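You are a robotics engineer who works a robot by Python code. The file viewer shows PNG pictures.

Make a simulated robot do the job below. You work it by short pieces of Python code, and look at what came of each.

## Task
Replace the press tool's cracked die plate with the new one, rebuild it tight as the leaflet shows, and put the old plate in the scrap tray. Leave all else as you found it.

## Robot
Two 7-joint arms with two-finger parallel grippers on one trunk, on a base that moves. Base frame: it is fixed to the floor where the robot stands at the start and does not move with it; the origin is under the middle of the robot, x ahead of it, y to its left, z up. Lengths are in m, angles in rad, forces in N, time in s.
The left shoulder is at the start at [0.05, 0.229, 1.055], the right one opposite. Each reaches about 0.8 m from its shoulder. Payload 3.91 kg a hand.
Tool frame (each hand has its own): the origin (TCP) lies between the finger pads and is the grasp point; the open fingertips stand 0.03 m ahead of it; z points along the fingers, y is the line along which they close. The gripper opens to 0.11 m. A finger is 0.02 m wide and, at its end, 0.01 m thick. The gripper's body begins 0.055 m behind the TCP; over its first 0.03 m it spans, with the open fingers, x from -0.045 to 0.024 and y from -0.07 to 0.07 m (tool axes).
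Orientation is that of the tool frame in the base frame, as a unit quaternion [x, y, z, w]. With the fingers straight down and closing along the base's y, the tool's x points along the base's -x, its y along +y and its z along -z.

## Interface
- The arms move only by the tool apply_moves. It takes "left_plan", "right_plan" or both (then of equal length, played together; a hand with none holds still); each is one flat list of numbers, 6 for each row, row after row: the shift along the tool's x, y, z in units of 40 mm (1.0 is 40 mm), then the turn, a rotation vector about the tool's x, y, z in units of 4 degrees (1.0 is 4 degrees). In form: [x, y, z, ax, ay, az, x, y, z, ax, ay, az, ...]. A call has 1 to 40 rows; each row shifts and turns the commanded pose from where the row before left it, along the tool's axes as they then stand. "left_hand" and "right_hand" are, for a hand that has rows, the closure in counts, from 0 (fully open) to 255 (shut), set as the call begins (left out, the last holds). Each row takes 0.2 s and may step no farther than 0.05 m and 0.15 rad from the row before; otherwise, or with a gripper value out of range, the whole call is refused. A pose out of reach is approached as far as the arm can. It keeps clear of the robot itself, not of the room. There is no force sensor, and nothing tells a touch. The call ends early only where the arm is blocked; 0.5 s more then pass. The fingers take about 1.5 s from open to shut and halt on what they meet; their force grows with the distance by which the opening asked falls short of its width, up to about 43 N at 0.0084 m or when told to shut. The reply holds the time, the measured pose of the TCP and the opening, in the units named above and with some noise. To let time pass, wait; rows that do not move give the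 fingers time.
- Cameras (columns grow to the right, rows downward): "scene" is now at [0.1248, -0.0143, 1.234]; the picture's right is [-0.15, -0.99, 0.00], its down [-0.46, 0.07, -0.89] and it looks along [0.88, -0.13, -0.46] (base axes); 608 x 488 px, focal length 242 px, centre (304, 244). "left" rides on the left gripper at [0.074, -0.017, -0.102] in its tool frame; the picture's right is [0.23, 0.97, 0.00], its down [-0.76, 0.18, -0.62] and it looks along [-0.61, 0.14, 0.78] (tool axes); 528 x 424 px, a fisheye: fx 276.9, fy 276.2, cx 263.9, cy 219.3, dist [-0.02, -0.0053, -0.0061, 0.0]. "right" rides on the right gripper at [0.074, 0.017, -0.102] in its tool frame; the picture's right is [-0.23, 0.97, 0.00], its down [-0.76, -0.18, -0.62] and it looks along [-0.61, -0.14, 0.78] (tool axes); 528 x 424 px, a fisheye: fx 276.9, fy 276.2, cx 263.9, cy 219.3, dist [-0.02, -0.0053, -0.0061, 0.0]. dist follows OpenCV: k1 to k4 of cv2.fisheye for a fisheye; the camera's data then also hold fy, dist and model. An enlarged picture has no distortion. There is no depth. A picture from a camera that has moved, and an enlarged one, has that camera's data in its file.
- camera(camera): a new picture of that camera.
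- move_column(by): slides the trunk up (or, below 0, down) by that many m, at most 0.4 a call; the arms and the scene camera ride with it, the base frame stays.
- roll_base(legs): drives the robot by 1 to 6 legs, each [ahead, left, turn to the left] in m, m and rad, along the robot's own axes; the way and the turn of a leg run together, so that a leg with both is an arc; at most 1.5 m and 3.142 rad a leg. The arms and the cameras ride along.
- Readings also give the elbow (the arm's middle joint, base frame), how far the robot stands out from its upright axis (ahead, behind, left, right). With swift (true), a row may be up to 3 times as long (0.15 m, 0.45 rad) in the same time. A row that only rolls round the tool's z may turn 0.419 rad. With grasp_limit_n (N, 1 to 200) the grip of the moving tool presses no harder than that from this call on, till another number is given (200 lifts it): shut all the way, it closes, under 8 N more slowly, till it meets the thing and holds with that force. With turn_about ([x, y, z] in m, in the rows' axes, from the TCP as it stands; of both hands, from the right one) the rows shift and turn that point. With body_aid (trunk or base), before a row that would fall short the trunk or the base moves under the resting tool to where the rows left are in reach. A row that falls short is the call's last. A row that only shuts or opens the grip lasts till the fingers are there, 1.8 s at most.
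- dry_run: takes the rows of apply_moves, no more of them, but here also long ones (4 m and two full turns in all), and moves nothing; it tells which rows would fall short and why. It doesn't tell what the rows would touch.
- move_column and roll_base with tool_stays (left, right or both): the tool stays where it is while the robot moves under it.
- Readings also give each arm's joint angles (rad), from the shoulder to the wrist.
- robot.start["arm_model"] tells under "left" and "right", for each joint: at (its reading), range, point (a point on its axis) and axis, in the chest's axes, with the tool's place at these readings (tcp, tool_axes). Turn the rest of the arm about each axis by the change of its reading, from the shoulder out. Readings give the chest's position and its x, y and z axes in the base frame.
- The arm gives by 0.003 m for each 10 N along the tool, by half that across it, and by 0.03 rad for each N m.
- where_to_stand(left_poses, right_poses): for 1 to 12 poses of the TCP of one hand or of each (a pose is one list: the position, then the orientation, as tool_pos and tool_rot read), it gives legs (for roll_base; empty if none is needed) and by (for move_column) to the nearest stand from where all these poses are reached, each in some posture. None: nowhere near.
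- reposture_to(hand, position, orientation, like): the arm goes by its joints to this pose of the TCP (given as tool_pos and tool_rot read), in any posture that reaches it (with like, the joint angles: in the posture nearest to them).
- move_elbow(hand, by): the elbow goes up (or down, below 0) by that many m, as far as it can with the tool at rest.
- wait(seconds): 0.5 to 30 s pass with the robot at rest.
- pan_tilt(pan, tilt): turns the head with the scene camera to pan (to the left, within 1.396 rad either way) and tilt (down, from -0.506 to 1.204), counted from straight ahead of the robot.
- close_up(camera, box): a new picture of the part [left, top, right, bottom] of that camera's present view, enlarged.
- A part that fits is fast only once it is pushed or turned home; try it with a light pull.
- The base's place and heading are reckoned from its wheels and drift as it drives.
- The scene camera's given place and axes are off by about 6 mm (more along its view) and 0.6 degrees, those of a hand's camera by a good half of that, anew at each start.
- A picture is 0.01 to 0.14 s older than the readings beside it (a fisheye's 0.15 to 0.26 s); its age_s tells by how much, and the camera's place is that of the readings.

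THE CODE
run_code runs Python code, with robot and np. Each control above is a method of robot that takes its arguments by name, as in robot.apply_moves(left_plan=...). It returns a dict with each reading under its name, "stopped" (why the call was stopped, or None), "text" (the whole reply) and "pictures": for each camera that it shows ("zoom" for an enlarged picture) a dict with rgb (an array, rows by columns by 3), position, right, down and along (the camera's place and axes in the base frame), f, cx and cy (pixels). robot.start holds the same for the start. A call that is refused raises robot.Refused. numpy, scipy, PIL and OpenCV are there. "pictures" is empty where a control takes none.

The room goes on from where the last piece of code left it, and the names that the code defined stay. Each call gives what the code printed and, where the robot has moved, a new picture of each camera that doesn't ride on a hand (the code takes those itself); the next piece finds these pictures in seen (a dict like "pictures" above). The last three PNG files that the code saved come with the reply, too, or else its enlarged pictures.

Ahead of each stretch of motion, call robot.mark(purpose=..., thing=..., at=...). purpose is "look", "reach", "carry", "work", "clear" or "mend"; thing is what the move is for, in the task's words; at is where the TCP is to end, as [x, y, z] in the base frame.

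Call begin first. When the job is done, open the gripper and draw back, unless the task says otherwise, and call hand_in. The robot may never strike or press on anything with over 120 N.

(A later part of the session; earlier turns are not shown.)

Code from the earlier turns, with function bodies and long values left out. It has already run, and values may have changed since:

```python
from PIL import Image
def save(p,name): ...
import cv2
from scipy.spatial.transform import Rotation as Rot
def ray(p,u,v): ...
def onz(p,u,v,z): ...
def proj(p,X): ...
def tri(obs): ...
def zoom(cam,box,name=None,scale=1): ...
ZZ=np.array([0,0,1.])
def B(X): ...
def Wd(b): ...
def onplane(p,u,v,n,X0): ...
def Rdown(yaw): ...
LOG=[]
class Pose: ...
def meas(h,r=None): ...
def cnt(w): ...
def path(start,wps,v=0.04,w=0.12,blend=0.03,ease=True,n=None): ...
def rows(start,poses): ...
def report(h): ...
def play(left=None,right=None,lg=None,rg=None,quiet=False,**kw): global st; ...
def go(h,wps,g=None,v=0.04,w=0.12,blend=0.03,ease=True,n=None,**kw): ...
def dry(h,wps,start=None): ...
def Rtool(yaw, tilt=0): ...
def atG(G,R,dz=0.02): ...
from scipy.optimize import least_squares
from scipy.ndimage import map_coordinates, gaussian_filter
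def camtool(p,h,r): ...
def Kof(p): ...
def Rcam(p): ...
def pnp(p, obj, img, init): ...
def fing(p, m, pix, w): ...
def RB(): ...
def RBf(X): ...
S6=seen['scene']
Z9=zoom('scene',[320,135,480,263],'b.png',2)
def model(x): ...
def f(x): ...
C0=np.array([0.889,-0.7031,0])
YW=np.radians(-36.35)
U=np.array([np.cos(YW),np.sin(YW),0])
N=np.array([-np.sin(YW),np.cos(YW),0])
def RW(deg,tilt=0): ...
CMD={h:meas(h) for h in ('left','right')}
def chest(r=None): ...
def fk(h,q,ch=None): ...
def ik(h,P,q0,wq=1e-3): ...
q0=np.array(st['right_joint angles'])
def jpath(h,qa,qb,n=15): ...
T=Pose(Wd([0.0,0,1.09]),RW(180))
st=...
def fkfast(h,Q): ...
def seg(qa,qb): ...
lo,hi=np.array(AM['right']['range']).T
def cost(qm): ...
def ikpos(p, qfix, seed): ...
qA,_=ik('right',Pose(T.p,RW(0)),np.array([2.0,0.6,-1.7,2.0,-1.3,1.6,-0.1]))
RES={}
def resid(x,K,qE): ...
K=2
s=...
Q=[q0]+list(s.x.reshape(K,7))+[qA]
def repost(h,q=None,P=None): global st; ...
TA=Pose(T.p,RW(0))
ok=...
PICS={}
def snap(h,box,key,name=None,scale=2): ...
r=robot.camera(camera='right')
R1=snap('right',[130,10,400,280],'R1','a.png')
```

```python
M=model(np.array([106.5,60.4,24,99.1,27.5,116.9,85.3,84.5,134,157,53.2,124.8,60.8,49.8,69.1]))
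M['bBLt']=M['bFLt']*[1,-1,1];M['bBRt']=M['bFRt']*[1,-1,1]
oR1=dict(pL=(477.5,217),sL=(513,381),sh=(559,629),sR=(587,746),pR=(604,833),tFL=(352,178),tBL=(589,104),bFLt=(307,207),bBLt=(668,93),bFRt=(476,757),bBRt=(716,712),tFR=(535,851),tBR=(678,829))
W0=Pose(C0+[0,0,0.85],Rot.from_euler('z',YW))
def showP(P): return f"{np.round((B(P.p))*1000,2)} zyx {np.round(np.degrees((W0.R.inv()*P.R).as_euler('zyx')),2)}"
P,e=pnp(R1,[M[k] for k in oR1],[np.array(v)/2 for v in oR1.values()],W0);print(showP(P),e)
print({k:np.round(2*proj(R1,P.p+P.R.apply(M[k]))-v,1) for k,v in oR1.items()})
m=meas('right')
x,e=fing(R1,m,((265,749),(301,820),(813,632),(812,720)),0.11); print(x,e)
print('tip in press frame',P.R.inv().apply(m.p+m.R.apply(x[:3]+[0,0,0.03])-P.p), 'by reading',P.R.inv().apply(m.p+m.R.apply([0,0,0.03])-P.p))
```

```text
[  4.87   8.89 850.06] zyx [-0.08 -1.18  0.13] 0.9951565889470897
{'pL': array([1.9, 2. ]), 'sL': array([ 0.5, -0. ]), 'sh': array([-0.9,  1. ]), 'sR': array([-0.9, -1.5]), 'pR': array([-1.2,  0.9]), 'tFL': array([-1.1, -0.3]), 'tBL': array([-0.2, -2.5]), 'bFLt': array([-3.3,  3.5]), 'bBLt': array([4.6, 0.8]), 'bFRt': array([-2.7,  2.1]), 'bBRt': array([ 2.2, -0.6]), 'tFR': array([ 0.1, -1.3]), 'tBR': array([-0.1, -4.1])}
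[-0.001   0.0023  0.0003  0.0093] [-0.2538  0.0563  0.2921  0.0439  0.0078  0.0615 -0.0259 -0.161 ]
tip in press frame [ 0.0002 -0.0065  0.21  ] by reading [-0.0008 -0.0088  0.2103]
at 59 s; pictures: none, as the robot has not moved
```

```python
tipoff={'right':x[:3]+[0,0,0.03]}
tgt=P.p+P.R.apply([0,0,0.117])+[0,0,-0.028]
d=tgt-(m.p+m.R.apply(tipoff['right']));print(d@U,d@N,d[2])
gU=Pose(CMD['right'].p+d,RW(0))
go('right',[gU.up(0.07),gU],g=cnt(0.08),v=0.03)
R2=snap('right',[110,0,420,290],'R2','a.png')
snap('scene',[222,180,382,320],'S7','b.png');
```

```text
0.0017656776822283899 0.0067209791270722175 -0.12096726795669366
NOTE ["right joints allow a turn about the tool's z of: [3.142, -2.793]"] None
right at [0.0024 0.0041 0.9704] err mm [ 0.7 -2.6  1.4] rot err deg [ 0.25  0.04 -0.24] open 0.0802 q [1.787, 0.642, -1.717, 2.122, -1.426, 1.466, -0.106] t 61.0
at 61 s; pictures: scene, a.png, b.png
```

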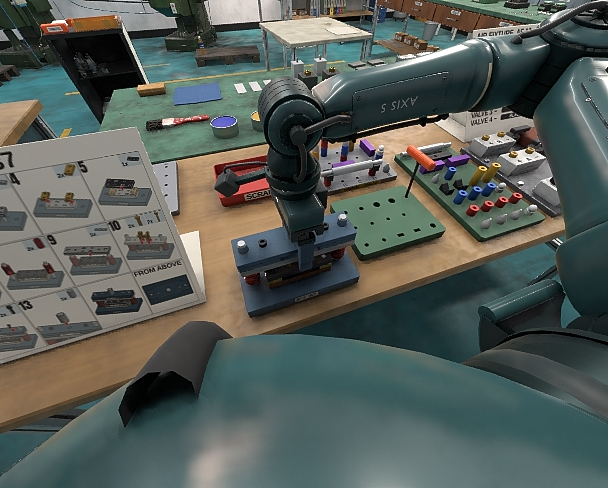

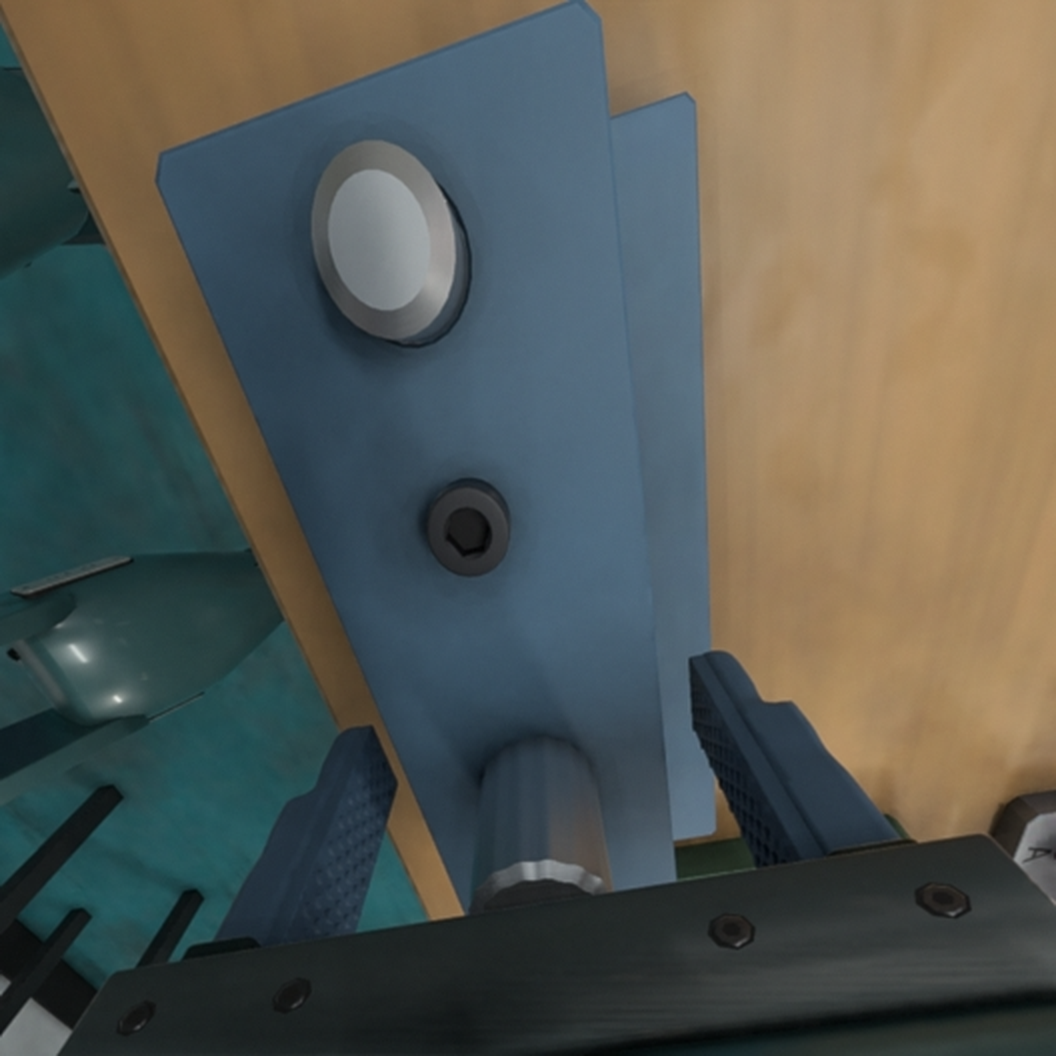

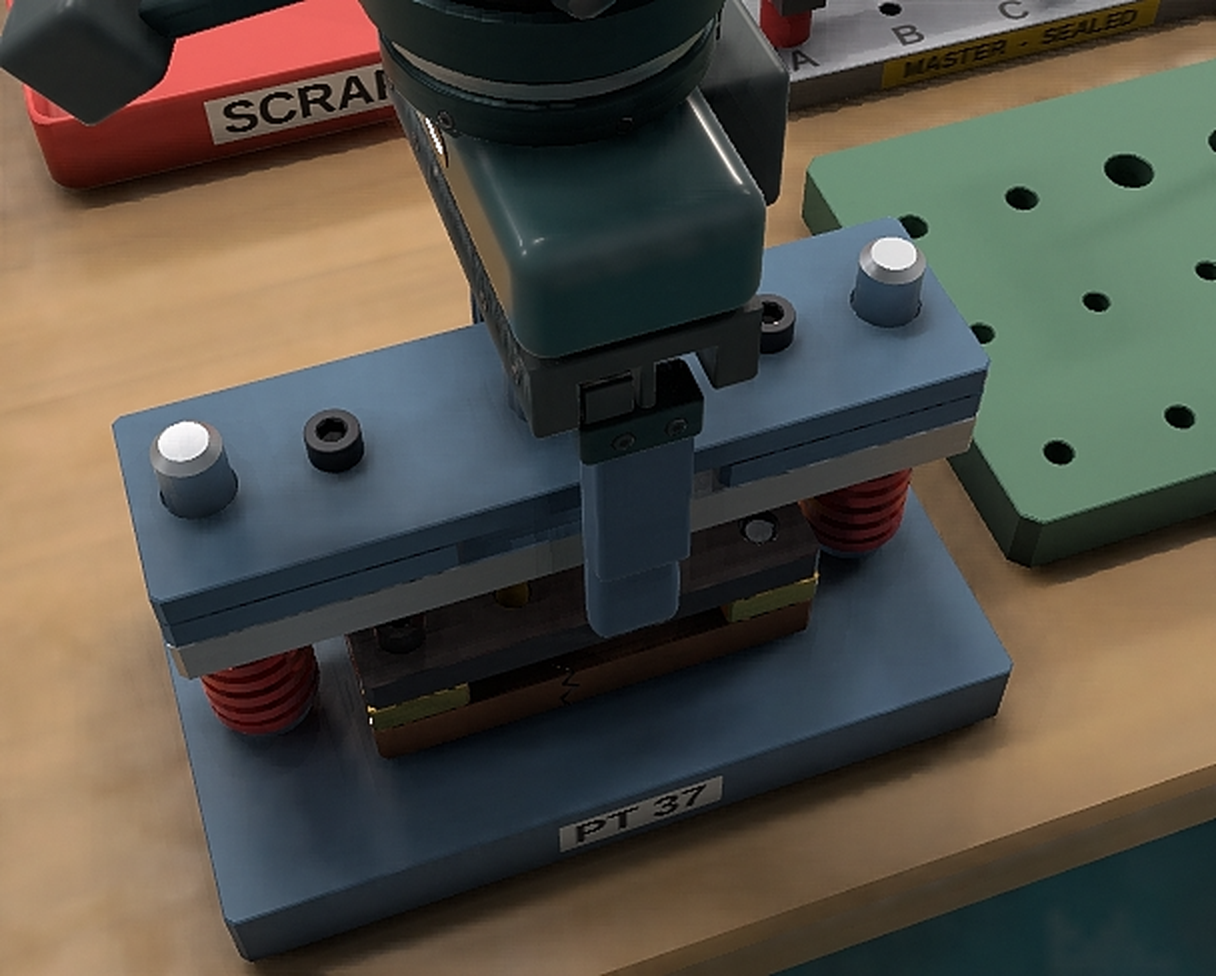

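```python
def projv(p,X):
    d=np.atleast_2d(X)-np.array(p['position']);z=d@p['along']
    return np.c_[p['cx']+p['f']*(d@p['right'])/z,p['cy']+p['f']*(d@p['down'])/z]
def circ(x,y,z,r,a0=0,a1=360,n=24):
    a=np.radians(np.linspace(a0,a1,n,endpoint=False)+(a1-a0)/n/2)
    return np.c_[x+r*np.cos(a),y+r*np.sin(a),np.full(n,z)]/1000,np.c_[-np.sin(a),np.cos(a),np.zeros(n)]
def line(a,b,n=12):
    a=np.array(a,float);b=np.array(b,float);t=(np.arange(n)+0.5)/n
    return (a+np.outer(t,b-a))/1000,np.tile((b-a)/np.linalg.norm(b-a),(n,1))
def cat(cs): return np.vstack([c[0] for c in cs]),np.vstack([c[1] for c in cs])
def edges(p,X,Tn,rad,thr=2.0,sig=0.8):
    if p.get('_sig')!=sig: p['_g']=[gaussian_filter(p['rgb'][...,c].astype(float),sig) for c in range(3)];p['_sig']=sig
    uv=projv(p,X);t=projv(p,X+Tn*1e-4)-uv;t/=np.linalg.norm(t,axis=1,keepdims=True)+1e-12;nr=np.c_[-t[:,1],t[:,0]]
    s=np.arange(-rad-1,rad+1.01,0.25);G=0
    for ch in p['_g']:
        v=0
        for o in (-1.5,0,1.5):
            q=uv[:,None,:]+s[None,:,None]*nr[:,None,:]+o*t[:,None,:]-0.5
            v=v+map_coordinates(ch,[q[...,1],q[...,0]],order=1,mode='nearest')/3
        G=G+((v[:,8:]-v[:,:-8])/2)**2
    G=np.sqrt(G);s=s[4:-4]
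    i=np.argmax(G*np.exp(-0.25*(s/rad)**2),axis=1);ar=np.arange(len(i));ok=(i>0)&(i<len(s)-1)&(G[ar,i]>thr)
    off=np.zeros(len(i))
    for k in ar:
        j0,j1=max(i[k]-5,0),min(i[k]+6,len(s));w=np.clip(G[k,j0:j1]-0.7*G[k,i[k]],0,None);off[k]=(w*s[j0:j1]).sum()/max(w.sum(),1e-9)
    h,w=p['rgb'].shape[:2];ok&=(uv[:,0]>2)&(uv[:,0]<w-2)&(uv[:,1]>2)&(uv[:,1]<h-2)
    return uv+off[:,None]*nr,nr,ok
def mv(P,x): return Pose(P.p+np.array(x[:3])/1000,Rot.from_rotvec(np.array(x[3:6])/1000)*P.R)
def efit(items,x0,prior=None,rads=(5,3,2,1.5),thr=2.0,verbose=True):
    """items: list of (picture, f(x)->(points,tangents) in that picture's world); prior: f(x)->residuals"""
    x=np.array(x0,float)
    for rad in rads:
        E=[edges(p,*f(x),rad,thr) for p,f in items]
        def res(x):
            o=[(((projv(p,f(x)[0])-e[0])*e[1]).sum(1))[e[2]]/0.4 for (p,f),e in zip(items,E)]
            if prior: o.append(prior(x))
            return np.concatenate(o)
        s=least_squares(res,x,loss='soft_l1' if rad>2 else 'cauchy',f_scale=1.5,diff_step=None);x=s.x
    n=sum(e[2].sum() for e in E)
    if verbose: print('edges',n,'of',sum(len(e[2]) for e in E),'median px',round(float(np.median(np.abs(s.fun[:n]))*0.4),2))
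    efit.E=E;efit.s=s
    try: efit.sd=np.sqrt(np.diag(np.linalg.inv(s.jac.T@s.jac)))
    except Exception: efit.sd=None
    return x
def place(P,c): return P.p+P.R.apply(c[0]),P.R.apply(c[1])
def overlay(p,curves,name,scale=2,crop=None,gain=1.0,E=None):
    im=p['rgb']
    if gain!=1: im=(255*(im/255.)**(1/gain)).astype(np.uint8)
    im=cv2.resize(im,None,fx=scale,fy=scale,interpolation=cv2.INTER_CUBIC).copy()
    cols=[(255,255,0),(0,255,0),(255,0,255),(0,255,255)]
    for j,c in enumerate(curves):
        X=c[0] if isinstance(c,tuple) else np.atleast_2d(c)
        for u,v in projv(p,X)*scale-0.5:
            if abs(u)<1e4 and abs(v)<1e4: cv2.circle(im,(int(round(u*8)),int(round(v*8))),10,cols[j%4],-1,cv2.LINE_AA,3)
    if crop: im=im[crop[1]:crop[3],crop[0]:crop[2]]
    Image.fromarray(im).save(name)
oR2=dict(pL=(378.5,240),sL=(467.5,532),tFL=(156,183),tBL=(602,21),bBLt=(695,103),bBRt=(715,830))
P2,e=pnp(R2,[M[k] for k in oR2],[np.array(v)/2 for v in oR2.values()],P);print(showP(P2),e)
D0=dict(Lt=101.,Wt=27.5,zt=117.,xp=84.5,zp=134.,rp=5.5,xs=53.2,zsc=125.,rs=6.5,Lb=108.,Wb=59.5,hb=24.)
def upcurves(d,view):
    c=[line((-d['Lt'],-24,d['zt']),(-d['Lt'],24,d['zt'])),circ(-d['xp'],0,d['zp'],d['rp'])]
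    if view==1:
        c+=[line((-97,s*d['Wt'],d['zt']),(97,s*d['Wt'],d['zt']),30) for s in(-1,1)]+[line((d['Lt'],-24,d['zt']),(d['Lt'],-12,d['zt']),4),line((d['Lt'],12,d['zt']),(d['Lt'],24,d['zt']),4),circ(d['xp'],0,d['zp'],d['rp'],n=12),circ(-d['xs'],0,d['zsc'],d['rs']),circ(d['xs'],0,d['zsc'],d['rs'],-90,90,8)]
        c+=[line((-104,s*d['Wb'],d['hb']),(104,s*d['Wb'],d['hb']),20) for s in(-1,1)]+[line((s*d['Lb'],38,d['hb']),(s*d['Lb'],56,d['hb']),5) for s in (-1,1)]+[line((-d['Lb'],-56,d['hb']),(-d['Lb'],-45,d['hb']),4)]
    else:
        c+=[line((-97,s*d['Wt'],d['zt']),(-25 if s<0 else 25,s*d['Wt'],d['zt']),25) for s in(-1,1)]+[circ(-d['xs'],0,d['zsc'],d['rs'],-90,90)]
        c+=[line((-104,d['Wb'],d['hb']),(10,d['Wb'],d['hb']),20),line((-d['Lb'],38,d['hb']),(-d['Lb'],56,d['hb']),5)]
    return cat(c)
keys=list(D0);d0=np.array([D0[k] for k in keys])
dd=lambda x:dict(zip(keys,x[12:]))
sg=np.array([2,1,0.1,0.3,1,1,1,1,1,2,2,0.5])
x=efit([(R1,lambda x:place(mv(P,x[:6]),upcurves(dd(x),1))),(R2,lambda x:place(mv(P2,x[6:12]),upcurves(dd(x),2)))],np.r_[np.zeros(12),d0],prior=lambda x:(x[12:]-d0)/sg)
PR1=mv(P,x[:6]);PR2=mv(P2,x[6:12]);DU=dd(x);print(showP(PR1),showP(PR2),{k:round(v,2) for k,v in DU.items()},efit.sd)
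overlay(R2,[place(PR2,upcurves(DU,2))],'a.png')
for k in ('R1','R2'): print(camtool(PICS[k],'right',PICS[k]['st'])[0])
```

```text
[  1.59   8.86 851.4 ] zyx [-0.12 -0.53 -0.5 ] 1.8134267219115963
edges 330 of 337 median px 0.16
[  4.59   7.41 852.44] zyx [ 0.15 -1.17 -0.65] [  1.18   8.59 852.05] zyx [-0.02 -0.46 -0.71] {'Lt': np.float64(100.36), 'Wt': np.float64(27.54), 'zt': np.float64(117.01), 'xp': np.float64(84.33), 'zp': np.float64(135.05), 'rp': np.float64(5.39), 'xs': np.float64(53.11), 'zsc': np.float64(124.73), 'rs': np.float64(6.74), 'Lb': np.float64(108.55), 'Wb': np.float64(60.72), 'hb': np.float64(23.61)} [0.225  0.2078 0.8935 1.0609 1.1944 0.4463 0.2159 0.2347 0.4588 1.0404 1.2424 0.6581 0.3888 0.1161 0.0996 0.3311 0.2905 0.0278 0.2196 0.2982 0.0523 0.4134
 0.2402 0.6295]
[ 0.0731  0.0173 -0.1015]
[ 0.0744  0.0192 -0.103 ]
at 61 s; pictures: a.png
```

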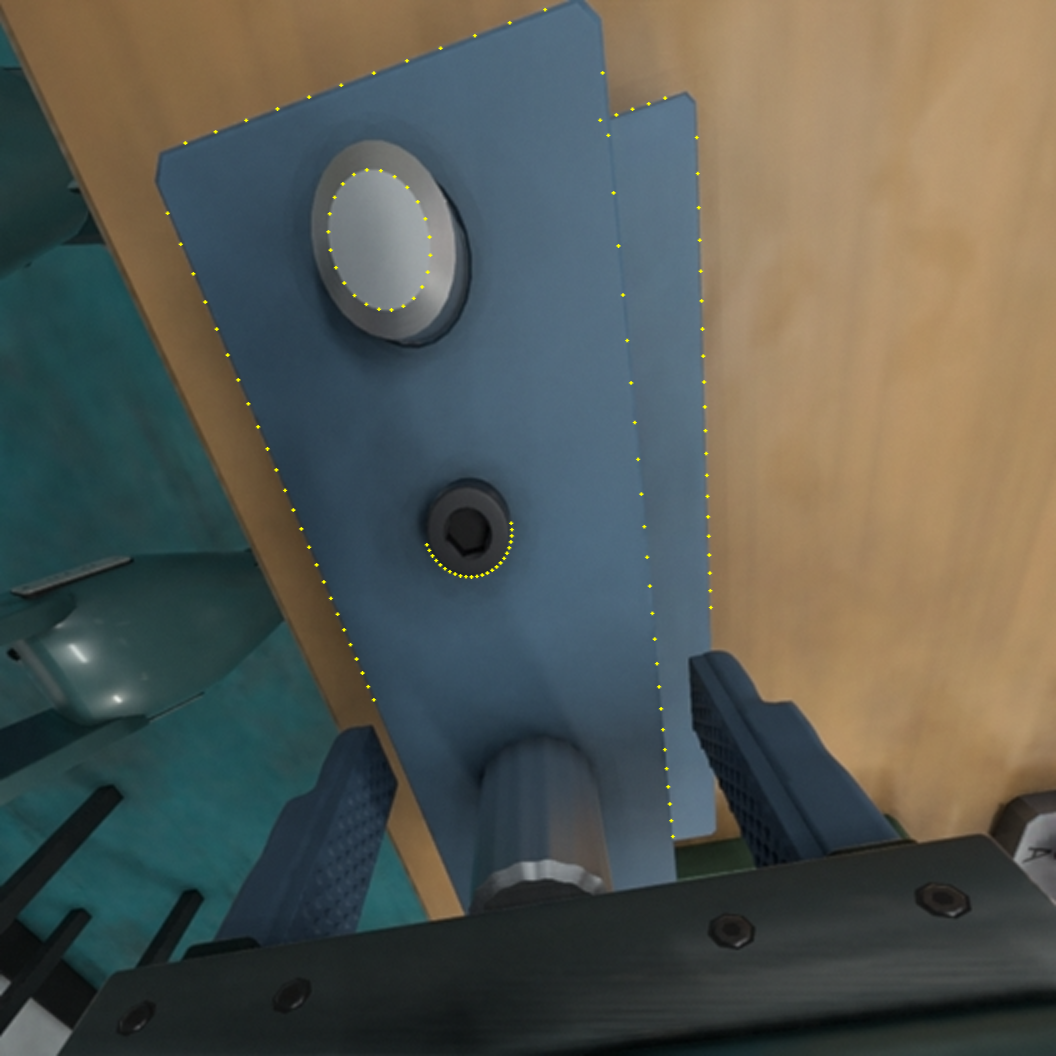

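```python
print(st['text'])
def camP(p): return Pose(p['position'],Rcam(p))
def rel(A,Bp): return Pose(A.R.inv().apply(Bp.p-A.p),A.R.inv()*Bp.R)
def mul(A,Bp): return Pose(A.p+A.R.apply(Bp.p),A.R*Bp.R)
def inv(A): return Pose(-A.R.inv().apply(A.p),A.R.inv())
def nominal(h):
    s=1 if h=='right' else -1
    al=np.array([-0.6078,-0.1424*s,0.7812]);rt=np.array([-0.2281*s,0.9736,0]);dn=np.cross(al,rt)
    return Pose([0.074,0.0173*s,-0.102],Rot.from_matrix(np.c_[rt,dn,al]))
MNT={h:nominal(h) for h in('left','right')}
def toolof(p): return mul(camP(p),inv(MNT[p['cam']]))
for k,Pk,pix,w in (('R1',PR1,((265,749),(301,820),(813,632),(812,720)),0.11),('R2',PR2,((373,727),(398,784),(691,658),(692,727)),0.0802)):
    p=PICS[k];t=toolof(p);x,e=fing(p,t,pix,w);print(k,'finger off',x*1000,np.round(e,1))
    r_=rel(Pk,t);print('  tool in press',r_.p*1000,np.degrees((Rot.from_quat([0,1,0,0]).inv()*r_.R).as_rotvec()),'tip',(r_.p+r_.R.apply(x[:3]+[0,0,0.03]))*1000)
    m=meas('right',p['st']);print('  reading',B(m.p)*1000,np.degrees((RW(0).inv()*m.R).as_rotvec()),'pic',B(t.p)*1000,np.degrees((RW(0).inv()*t.R).as_rotvec()))
```

```text
time: 61.0
left_tool_pos: [0.5701, -0.5086, 1.1409]
left_tool_rot: [0.947, -0.309, 0.082, 0.028]
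left_opening: 0.058
left_joint angles: [1.991, 1.232, -1.351, 2.089, -1.005, 1.873, -0.557]
left_elbow: [0.2767, -0.5004, 1.1911]
right_tool_pos: [0.8934, -0.7012, 0.9704]
right_tool_rot: [0.31, 0.951, -0.002, -0.001]
right_opening: 0.0802
right_joint angles: [1.787, 0.642, -1.717, 2.122, -1.426, 1.466, -0.106]
right_elbow: [1.1001, -0.9169, 1.1889]
right joints allow a turn about the tool's z of: [3.142, -2.793]
trunk travel left (down, up): [-0.354, 0.149]
robot x, y, heading: [0.5967, -0.9289, 0.948]
stands out: [0.413, 0.295, 0.58, 0.46]
chest position: [0.6013, -0.9283, 1.1358]
chest axes: [[0.5864, 0.81, -0.0004], [-0.81, 0.5864, -0.0003], [0.0, 0.0005, 1.0]]
head pan, tilt: [-0.349, 0.901]
R1 finger off [-0.1996  2.5338 -0.2561  9.3539] [-0.2  0.1  0.3  0.1  0.   0.  -0.  -0.2]
  tool in press [  0.7797 -10.5783 237.2231] [-0.4217  1.2694 -0.0631] tip [  0.3177  -7.8259 207.5015]
  reading [  -0.2629   -0.3176 1090.3   ] [ 0.1446  0.0731 -0.2409] pic [   0.5706   -0.4812 1089.7346] [ 0.2304  0.1048 -0.2195]
R2 finger off [-0.1901  2.7636 -0.5462  9.3733] [-0.3 -0.3  0.3  0.2 -0.7  0.4  0.8 -0.3]
  tool in press [  1.6116  -3.9513 119.2053] [-0.5043  0.5887 -0.2671] tip [ 1.4857 -0.9284 89.7767]
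  reading [  2.4176   4.1382 970.4   ] [ 0.2534  0.0374 -0.2409] pic [  1.8212   6.1213 971.3012] [ 0.2113  0.1261 -0.2505]
at 61 s; pictures: none, as the robot has not moved
```

```python
MNT['right']=Pose(MNT['right'].p-np.array([-0.0002,0.00265,-0.0004]),MNT['right'].R)
gU=gU.sh(-0.001*U+0.0009*N-0.001*ZZ)
play(right=[gU]*4,rg=255)
R3=snap('right',[110,0,420,290],'R3')
gU_meas=meas('right')
robot.mark(purpose='carry',thing="press tool's upper unit",at=list(Wd([0,0.19,0.93])))
go('right',[gU.up(0.015)],v=0.006,ease=False)
R4=snap('right',[110,0,420,290],'R4','a.png',1.5)
snap('scene',[222,180,382,320],'S8','b.png');
```

```text
NOTE ["right joints allow a turn about the tool's z of: [3.142, -2.793]"] None
right at [0.0019 0.0069 0.9683] err mm [ 1.1 -0.8  0.3] rot err deg [ 0.18 -0.18 -0.24] open 0.0562 q [1.785, 0.635, -1.721, 2.117, -1.433, 1.466, -0.105] t 61.9
NOTE ["right joints allow a turn about the tool's z of: [3.142, -2.793]"] None
right at [0.0009 0.0072 0.9741] err mm [ 0.2 -0.5 -8.9] rot err deg [ 0.36 -0.36 -0.1 ] open 0.0562 q [1.794, 0.635, -1.709, 2.114, -1.415, 1.48, -0.106] t 62.9
at 63 s; pictures: scene, a.png, b.png
```

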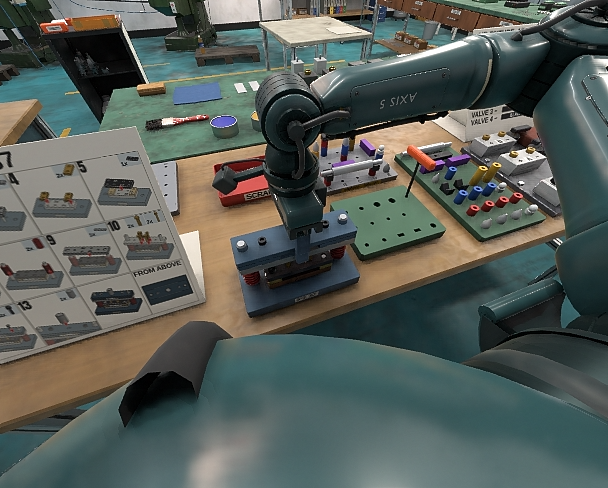

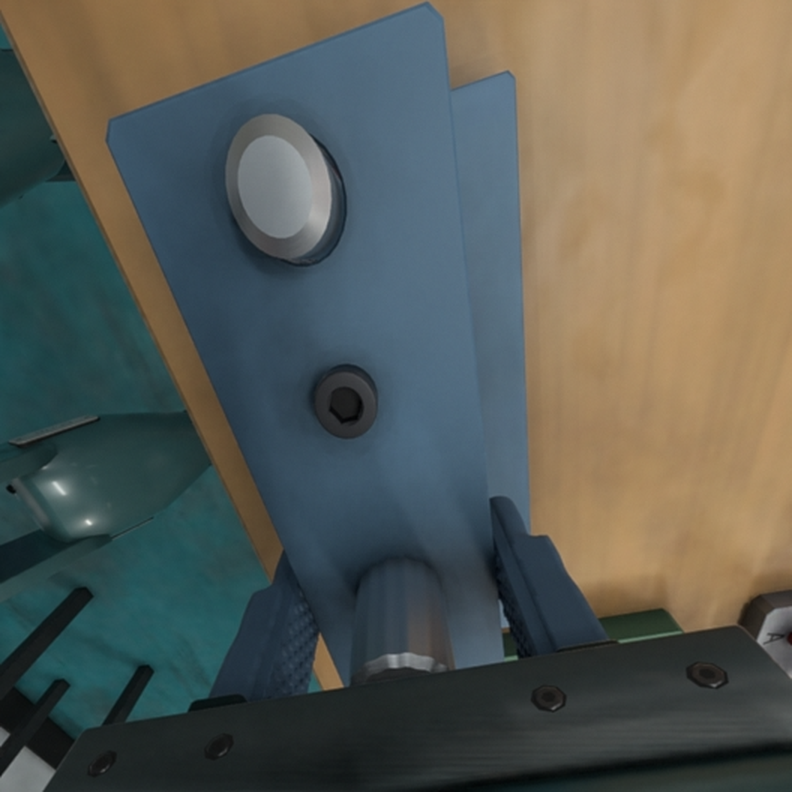

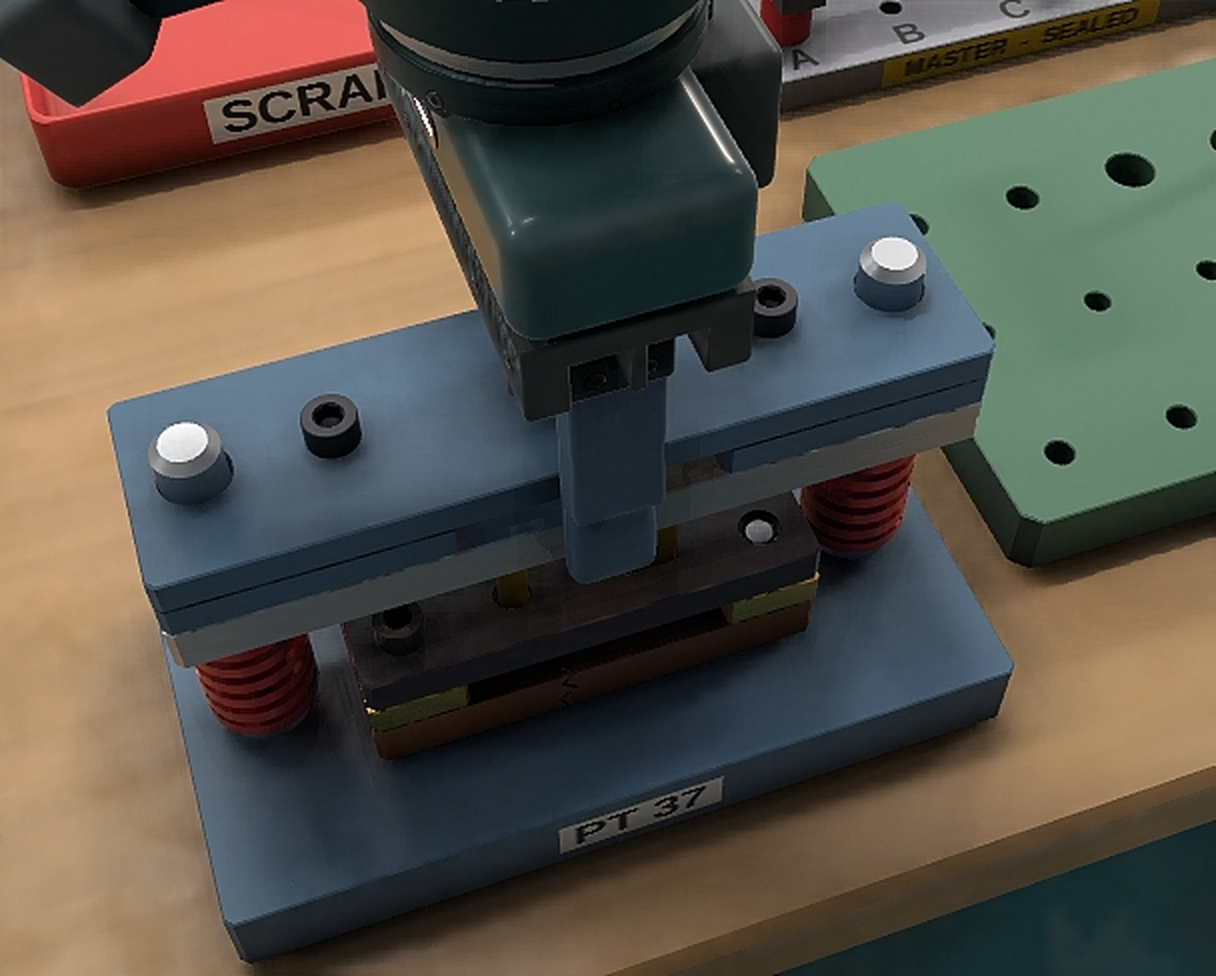

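```python
_oldplay=play
import io,contextlib
def play(left=None,right=None,lg=None,rg=None,quiet=False,**kw):
    global st
    seq={h:list(p) for h,p in (('left',left),('right',right)) if p}
    n=max(len(p) for p in seq.values())
    for h in seq: seq[h]+= [seq[h][-1]]*(n-len(seq[h]))
    for i in range(0,n,40):
        a=dict(kw)
        for h in seq: a[h+'_plan']=rows(CMD[h],seq[h][i:i+40])
        if i==0:
            if lg is not None: a['left_hand']=lg
            if rg is not None: a['right_hand']=rg
        r=robot.apply_moves(**a); st=r
        for h in seq: CMD[h]=seq[h][i:i+40][-1]
        LOG.append(({h:CMD[h] for h in seq},{k:v for k,v in r.items() if k not in('pictures','text')}))
        extra=[l for l in r['text'].split('\n') if not l.startswith(('time','left_','right_','trunk travel','robot x','stands out','chest','head pan','at ','left joints allow','right joints allow'))]
        if extra or r['stopped']: print('NOTE',extra,r['stopped'])
        if r['stopped']: break
    if not quiet:
        for h in seq: report(h)
    return r
go('right',[gU.up(0.04)],v=0.009,ease=False)
R5=snap('right',[110,0,420,290],'R5','a.png',1.5)
snap('scene',[222,180,382,320],'S9','b.png');
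```

```text
right at [0.0018 0.0072 1.0063] err mm [ 1.  -0.5 -1.7] rot err deg [ 0.36 -0.36 -0.1 ] open 0.0562 q [1.847, 0.634, -1.653, 2.096, -1.333, 1.538, -0.117] t 64.5
at 65 s; pictures: scene, a.png, b.png
```

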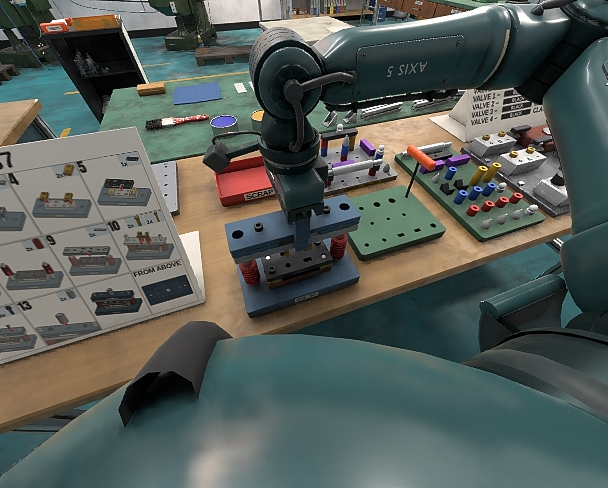

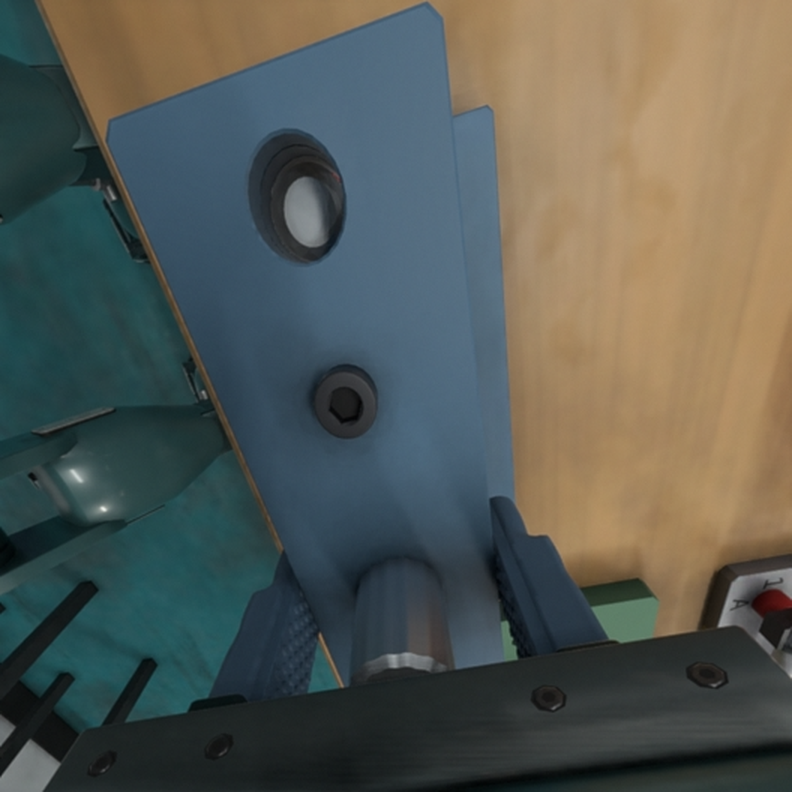

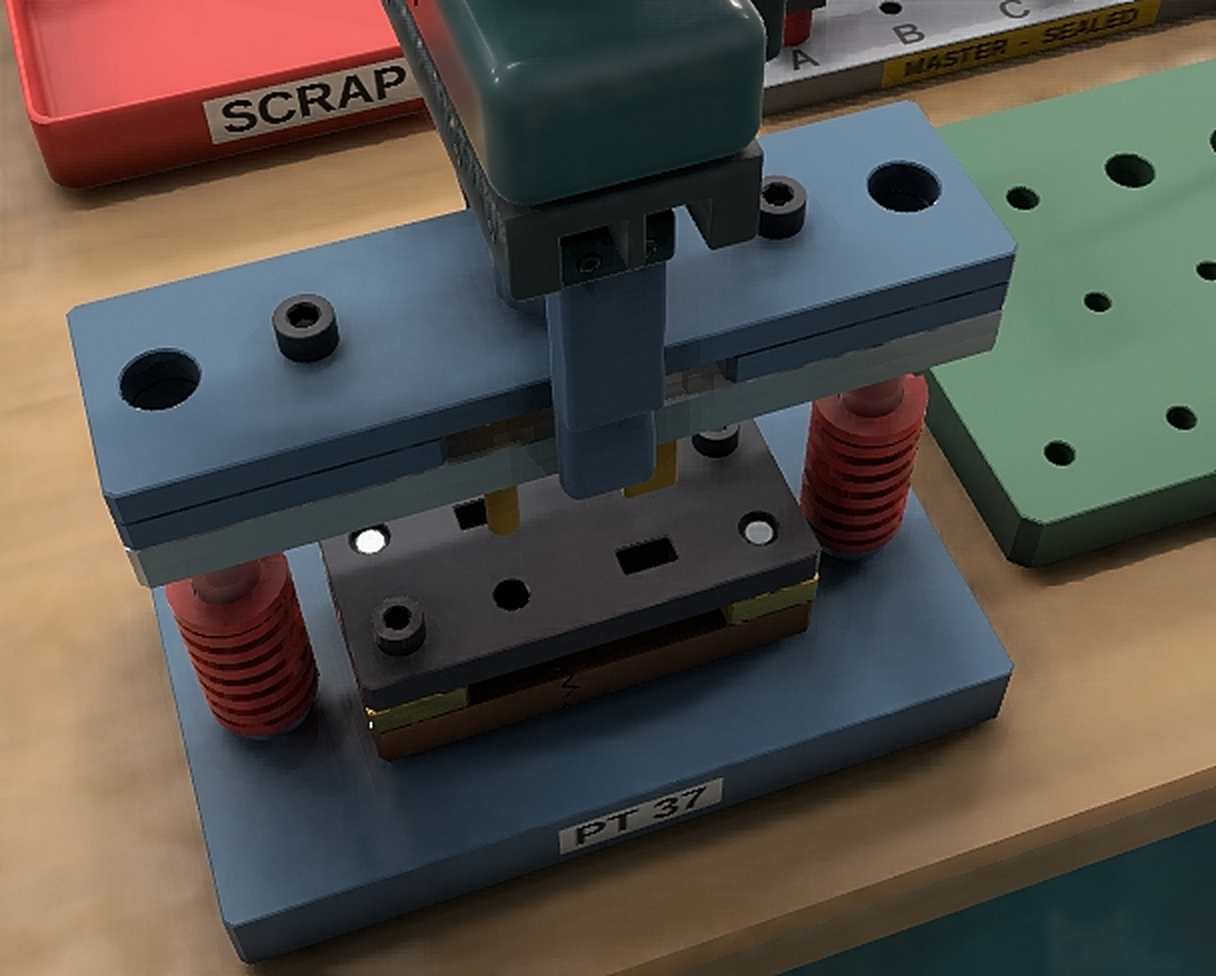

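```python
go('right',[gU.up(0.075)],v=0.012,ease=False)
R6=snap('right',[110,0,420,290],'R6','a.png',1.5)
S10=snap('scene',[215,170,385,315],'S10','b.png');
```

```text
right at [-0.0004  0.0068  1.0425] err mm [-1.2 -0.8 -0.5] rot err deg [ 0.29 -0.22 -0.24] open 0.0562 q [1.922, 0.628, -1.604, 2.059, -1.237, 1.595, -0.136] t 65.6
at 66 s; pictures: scene, a.png, b.png
```

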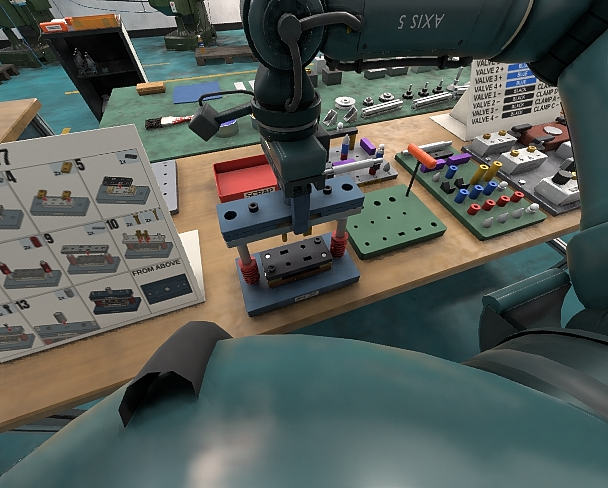

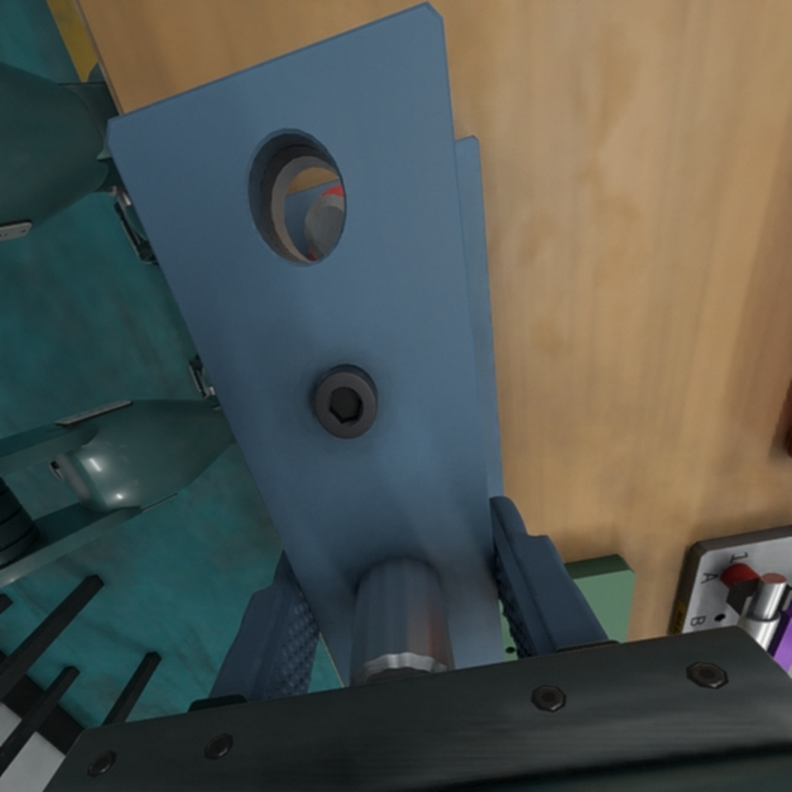

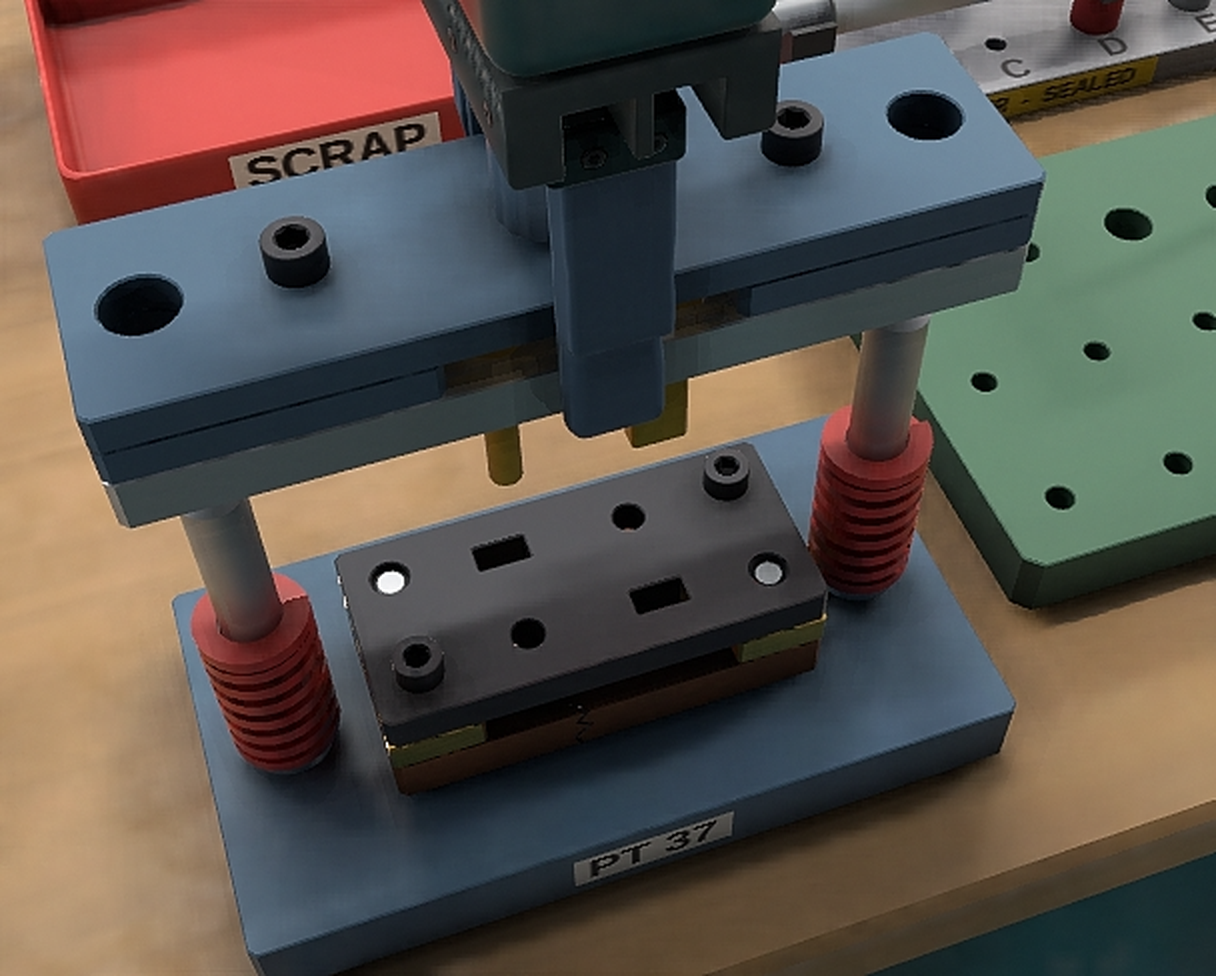

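```python
oS=dict(tFL=(83,422),tFR=(1042,184),hFL=(131,528),hFR=(1016,290),tBL=(50,235),tBR=(932,32),sL=(293,238),sR=(793,120))
Pu,e=pnp(S10,[M[k] for k in oS],[np.array(v)/2 for v in oS.values()],W0.up(0.08));print(showP(Pu),e)
oS=dict(bFLt=(256,953),bFRt=(1012,712),bFRb=(998,753),dFL=(406,795),dFR=(812,670),stFL=(389,723),stFR=(825,594),ls=(418,656),dw=(768,567))
Pb,e=pnp(S10,[M[k] for k in oS],[np.array(v)/2 for v in oS.values()],W0.up(0.005));print(showP(Pb),e)
for uv in ((505,486),(638,447),(686,435)):
    X=onplane(S10,uv[0]/2,uv[1]/2,N,Pu.p+Pu.R.apply([0,-0.0173,0.05]));print(Pu.R.inv().apply(X-Pu.p)*1000)
for nm,uv in dict(trayFL=(75,222)).items(): print(B(onz(S10,uv[0]/2,uv[1]/2,0.8556)))
print('tray',[B(onz(S6,u,v,0.8556+0.03)) for u,v in ((214,164),(280,153),(296,182),(222,198))])
print('master',B(onz(Z9,10,234,0.8556)),'rack',[B(onz(Z9,u/2,v/2,0.8556+0.0235)) for u,v in ((330,908),(958,720),(635,382),(85,515))])
```

```text
[ -0.95   0.34 928.71] zyx [-0.56 -0.73 -0.31] 0.7609225051549194
[  0.02   0.75 854.48] zyx [-0.23 -0.22 -0.09] 0.7599300361607098
[-20.1136 -17.5163  53.6711]
[ 12.2263 -17.2034  54.2727]
[ 24.1627 -17.0839  53.7394]
[-0.1162  0.2598  0.8556]
tray [array([-0.1102,  0.3959,  0.8856]), array([0.0789, 0.3882, 0.8856]), array([0.0801, 0.2431, 0.8856]), array([-0.1086,  0.2441,  0.8856])]
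master [0.1388 0.2    0.8556] rack [array([ 0.1375, -0.017 ,  0.8791]), array([ 0.3409, -0.0179,  0.8791]), array([0.3419, 0.1459, 0.8791]), array([0.1379, 0.147 , 0.8791])]
at 66 s; pictures: none, as the robot has not moved
```

```python
parkU=Pose(gU.p-0.01*U+0.15*N+[0,0,-0.054],RW(0))
robot.mark(purpose='carry',thing="press tool's upper unit",at=list(parkU.p))
ps=path(CMD['right'],[Pose(parkU.p+[0,0,0.125],RW(0)),parkU.up(0.02)],v=0.028,blend=0.05)
ps+=path(ps[-1],[parkU.up(0.004)],v=0.008,ease=False)
play(right=ps)
S11=snap('scene',[215,150,345,260],'S11','b.png');
```

```text
right at [-0.0095  0.1578  0.9184] err mm [-0.2  0.2  0.4] rot err deg [ 0.4  -0.25 -0.24] open 0.0562 q [1.642, 0.422, -1.752, 1.471, -1.487, 1.435, -0.529] t 69.8
at 71 s; pictures: scene, b.png
```

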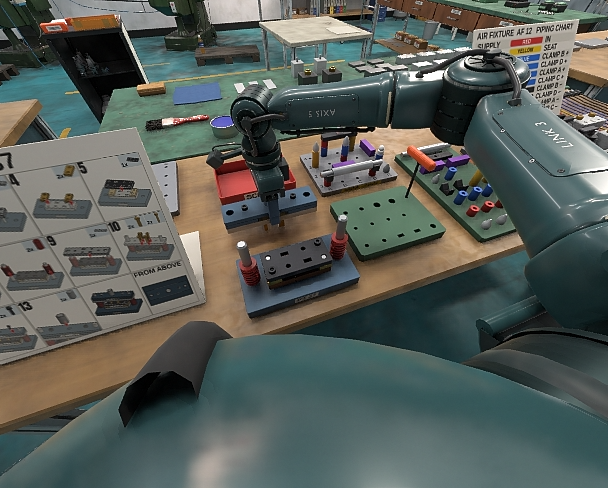

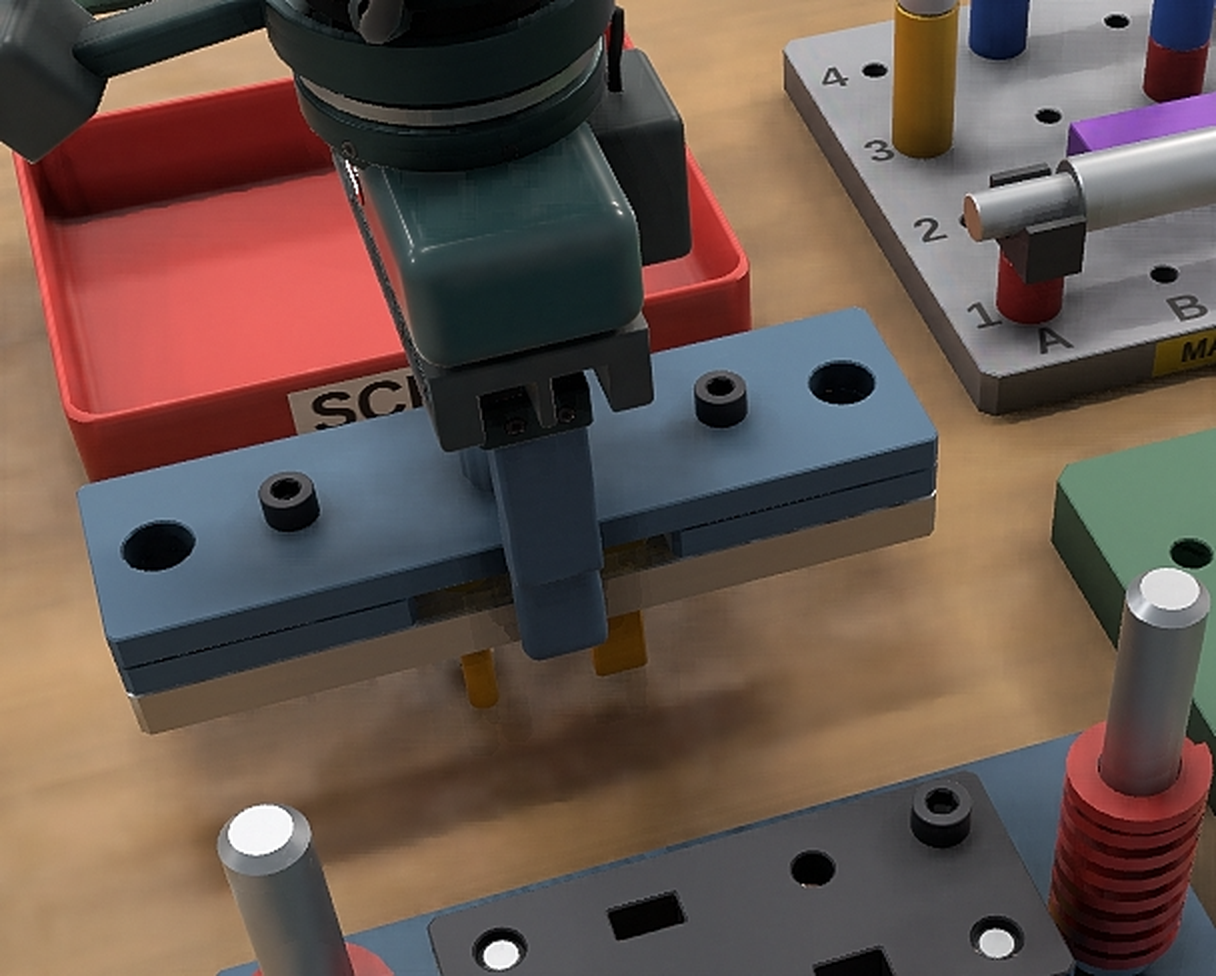

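```python
go('right',[parkU.up(-0.003)],v=0.003,ease=False)
S12=snap('scene',[215,150,345,260],'S12','b.png');
```

```text
right at [-0.01    0.1577  0.9129] err mm [-0.8  0.   1.9] rot err deg [ 0.4  -0.25 -0.24] open 0.0562 q [1.614, 0.421, -1.744, 1.468, -1.513, 1.426, -0.527] t 71.5
at 71 s; pictures: scene, b.png
```

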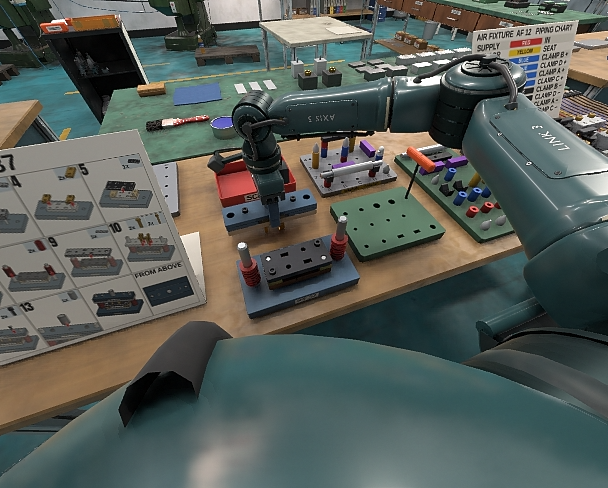

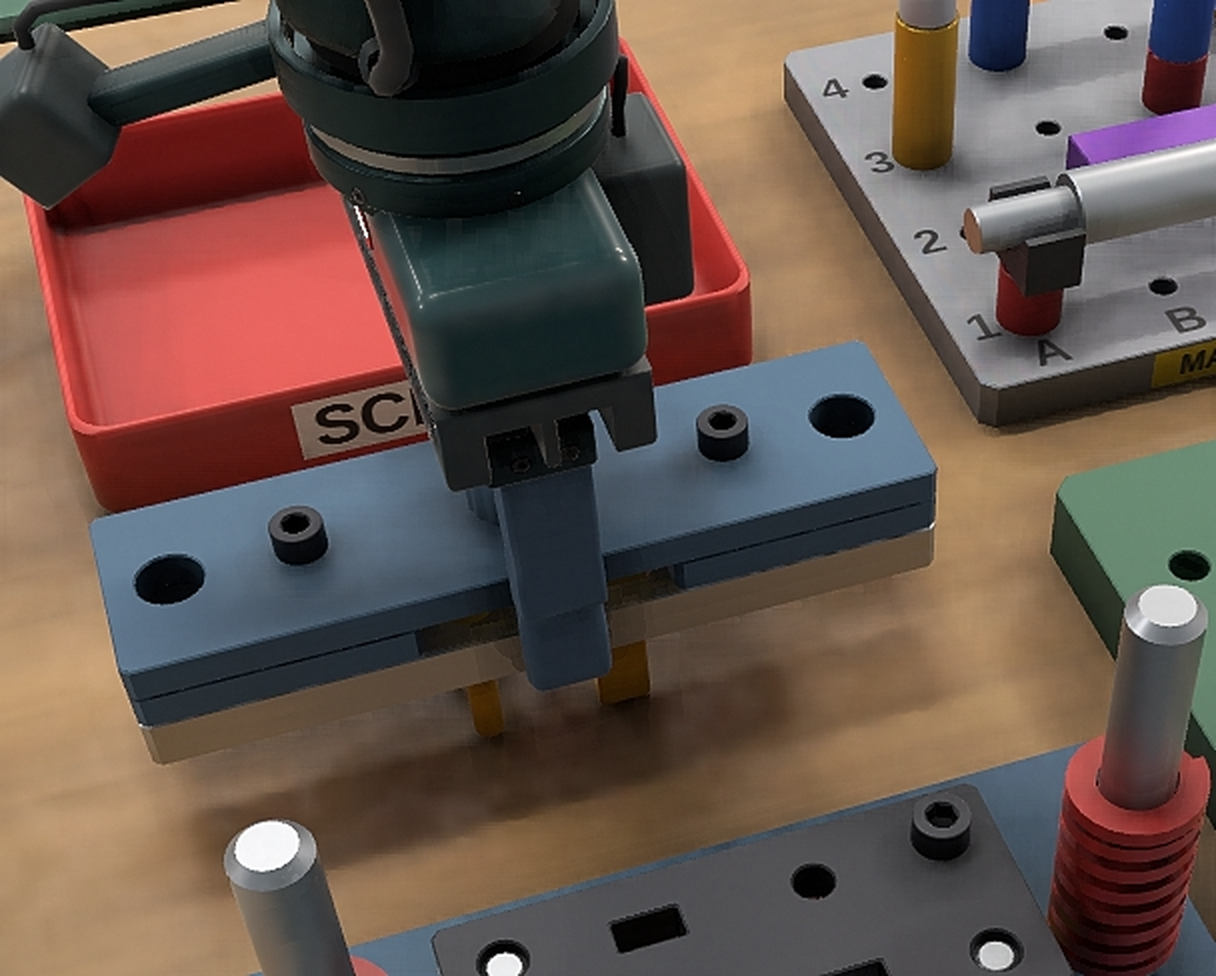

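```python
go('right',[parkU.up(-0.006)],v=0.002,ease=False)
R7=snap('right',[110,0,420,290],'R7','a.png',1.5)
```

```text
right at [-0.01    0.1574  0.9127] err mm [-0.8 -0.2  4.7] rot err deg [ 0.07 -0.14 -0.13] open 0.0562 q [1.613, 0.424, -1.744, 1.473, -1.518, 1.422, -0.524] t 72.1
at 72 s; pictures: scene, a.png
```

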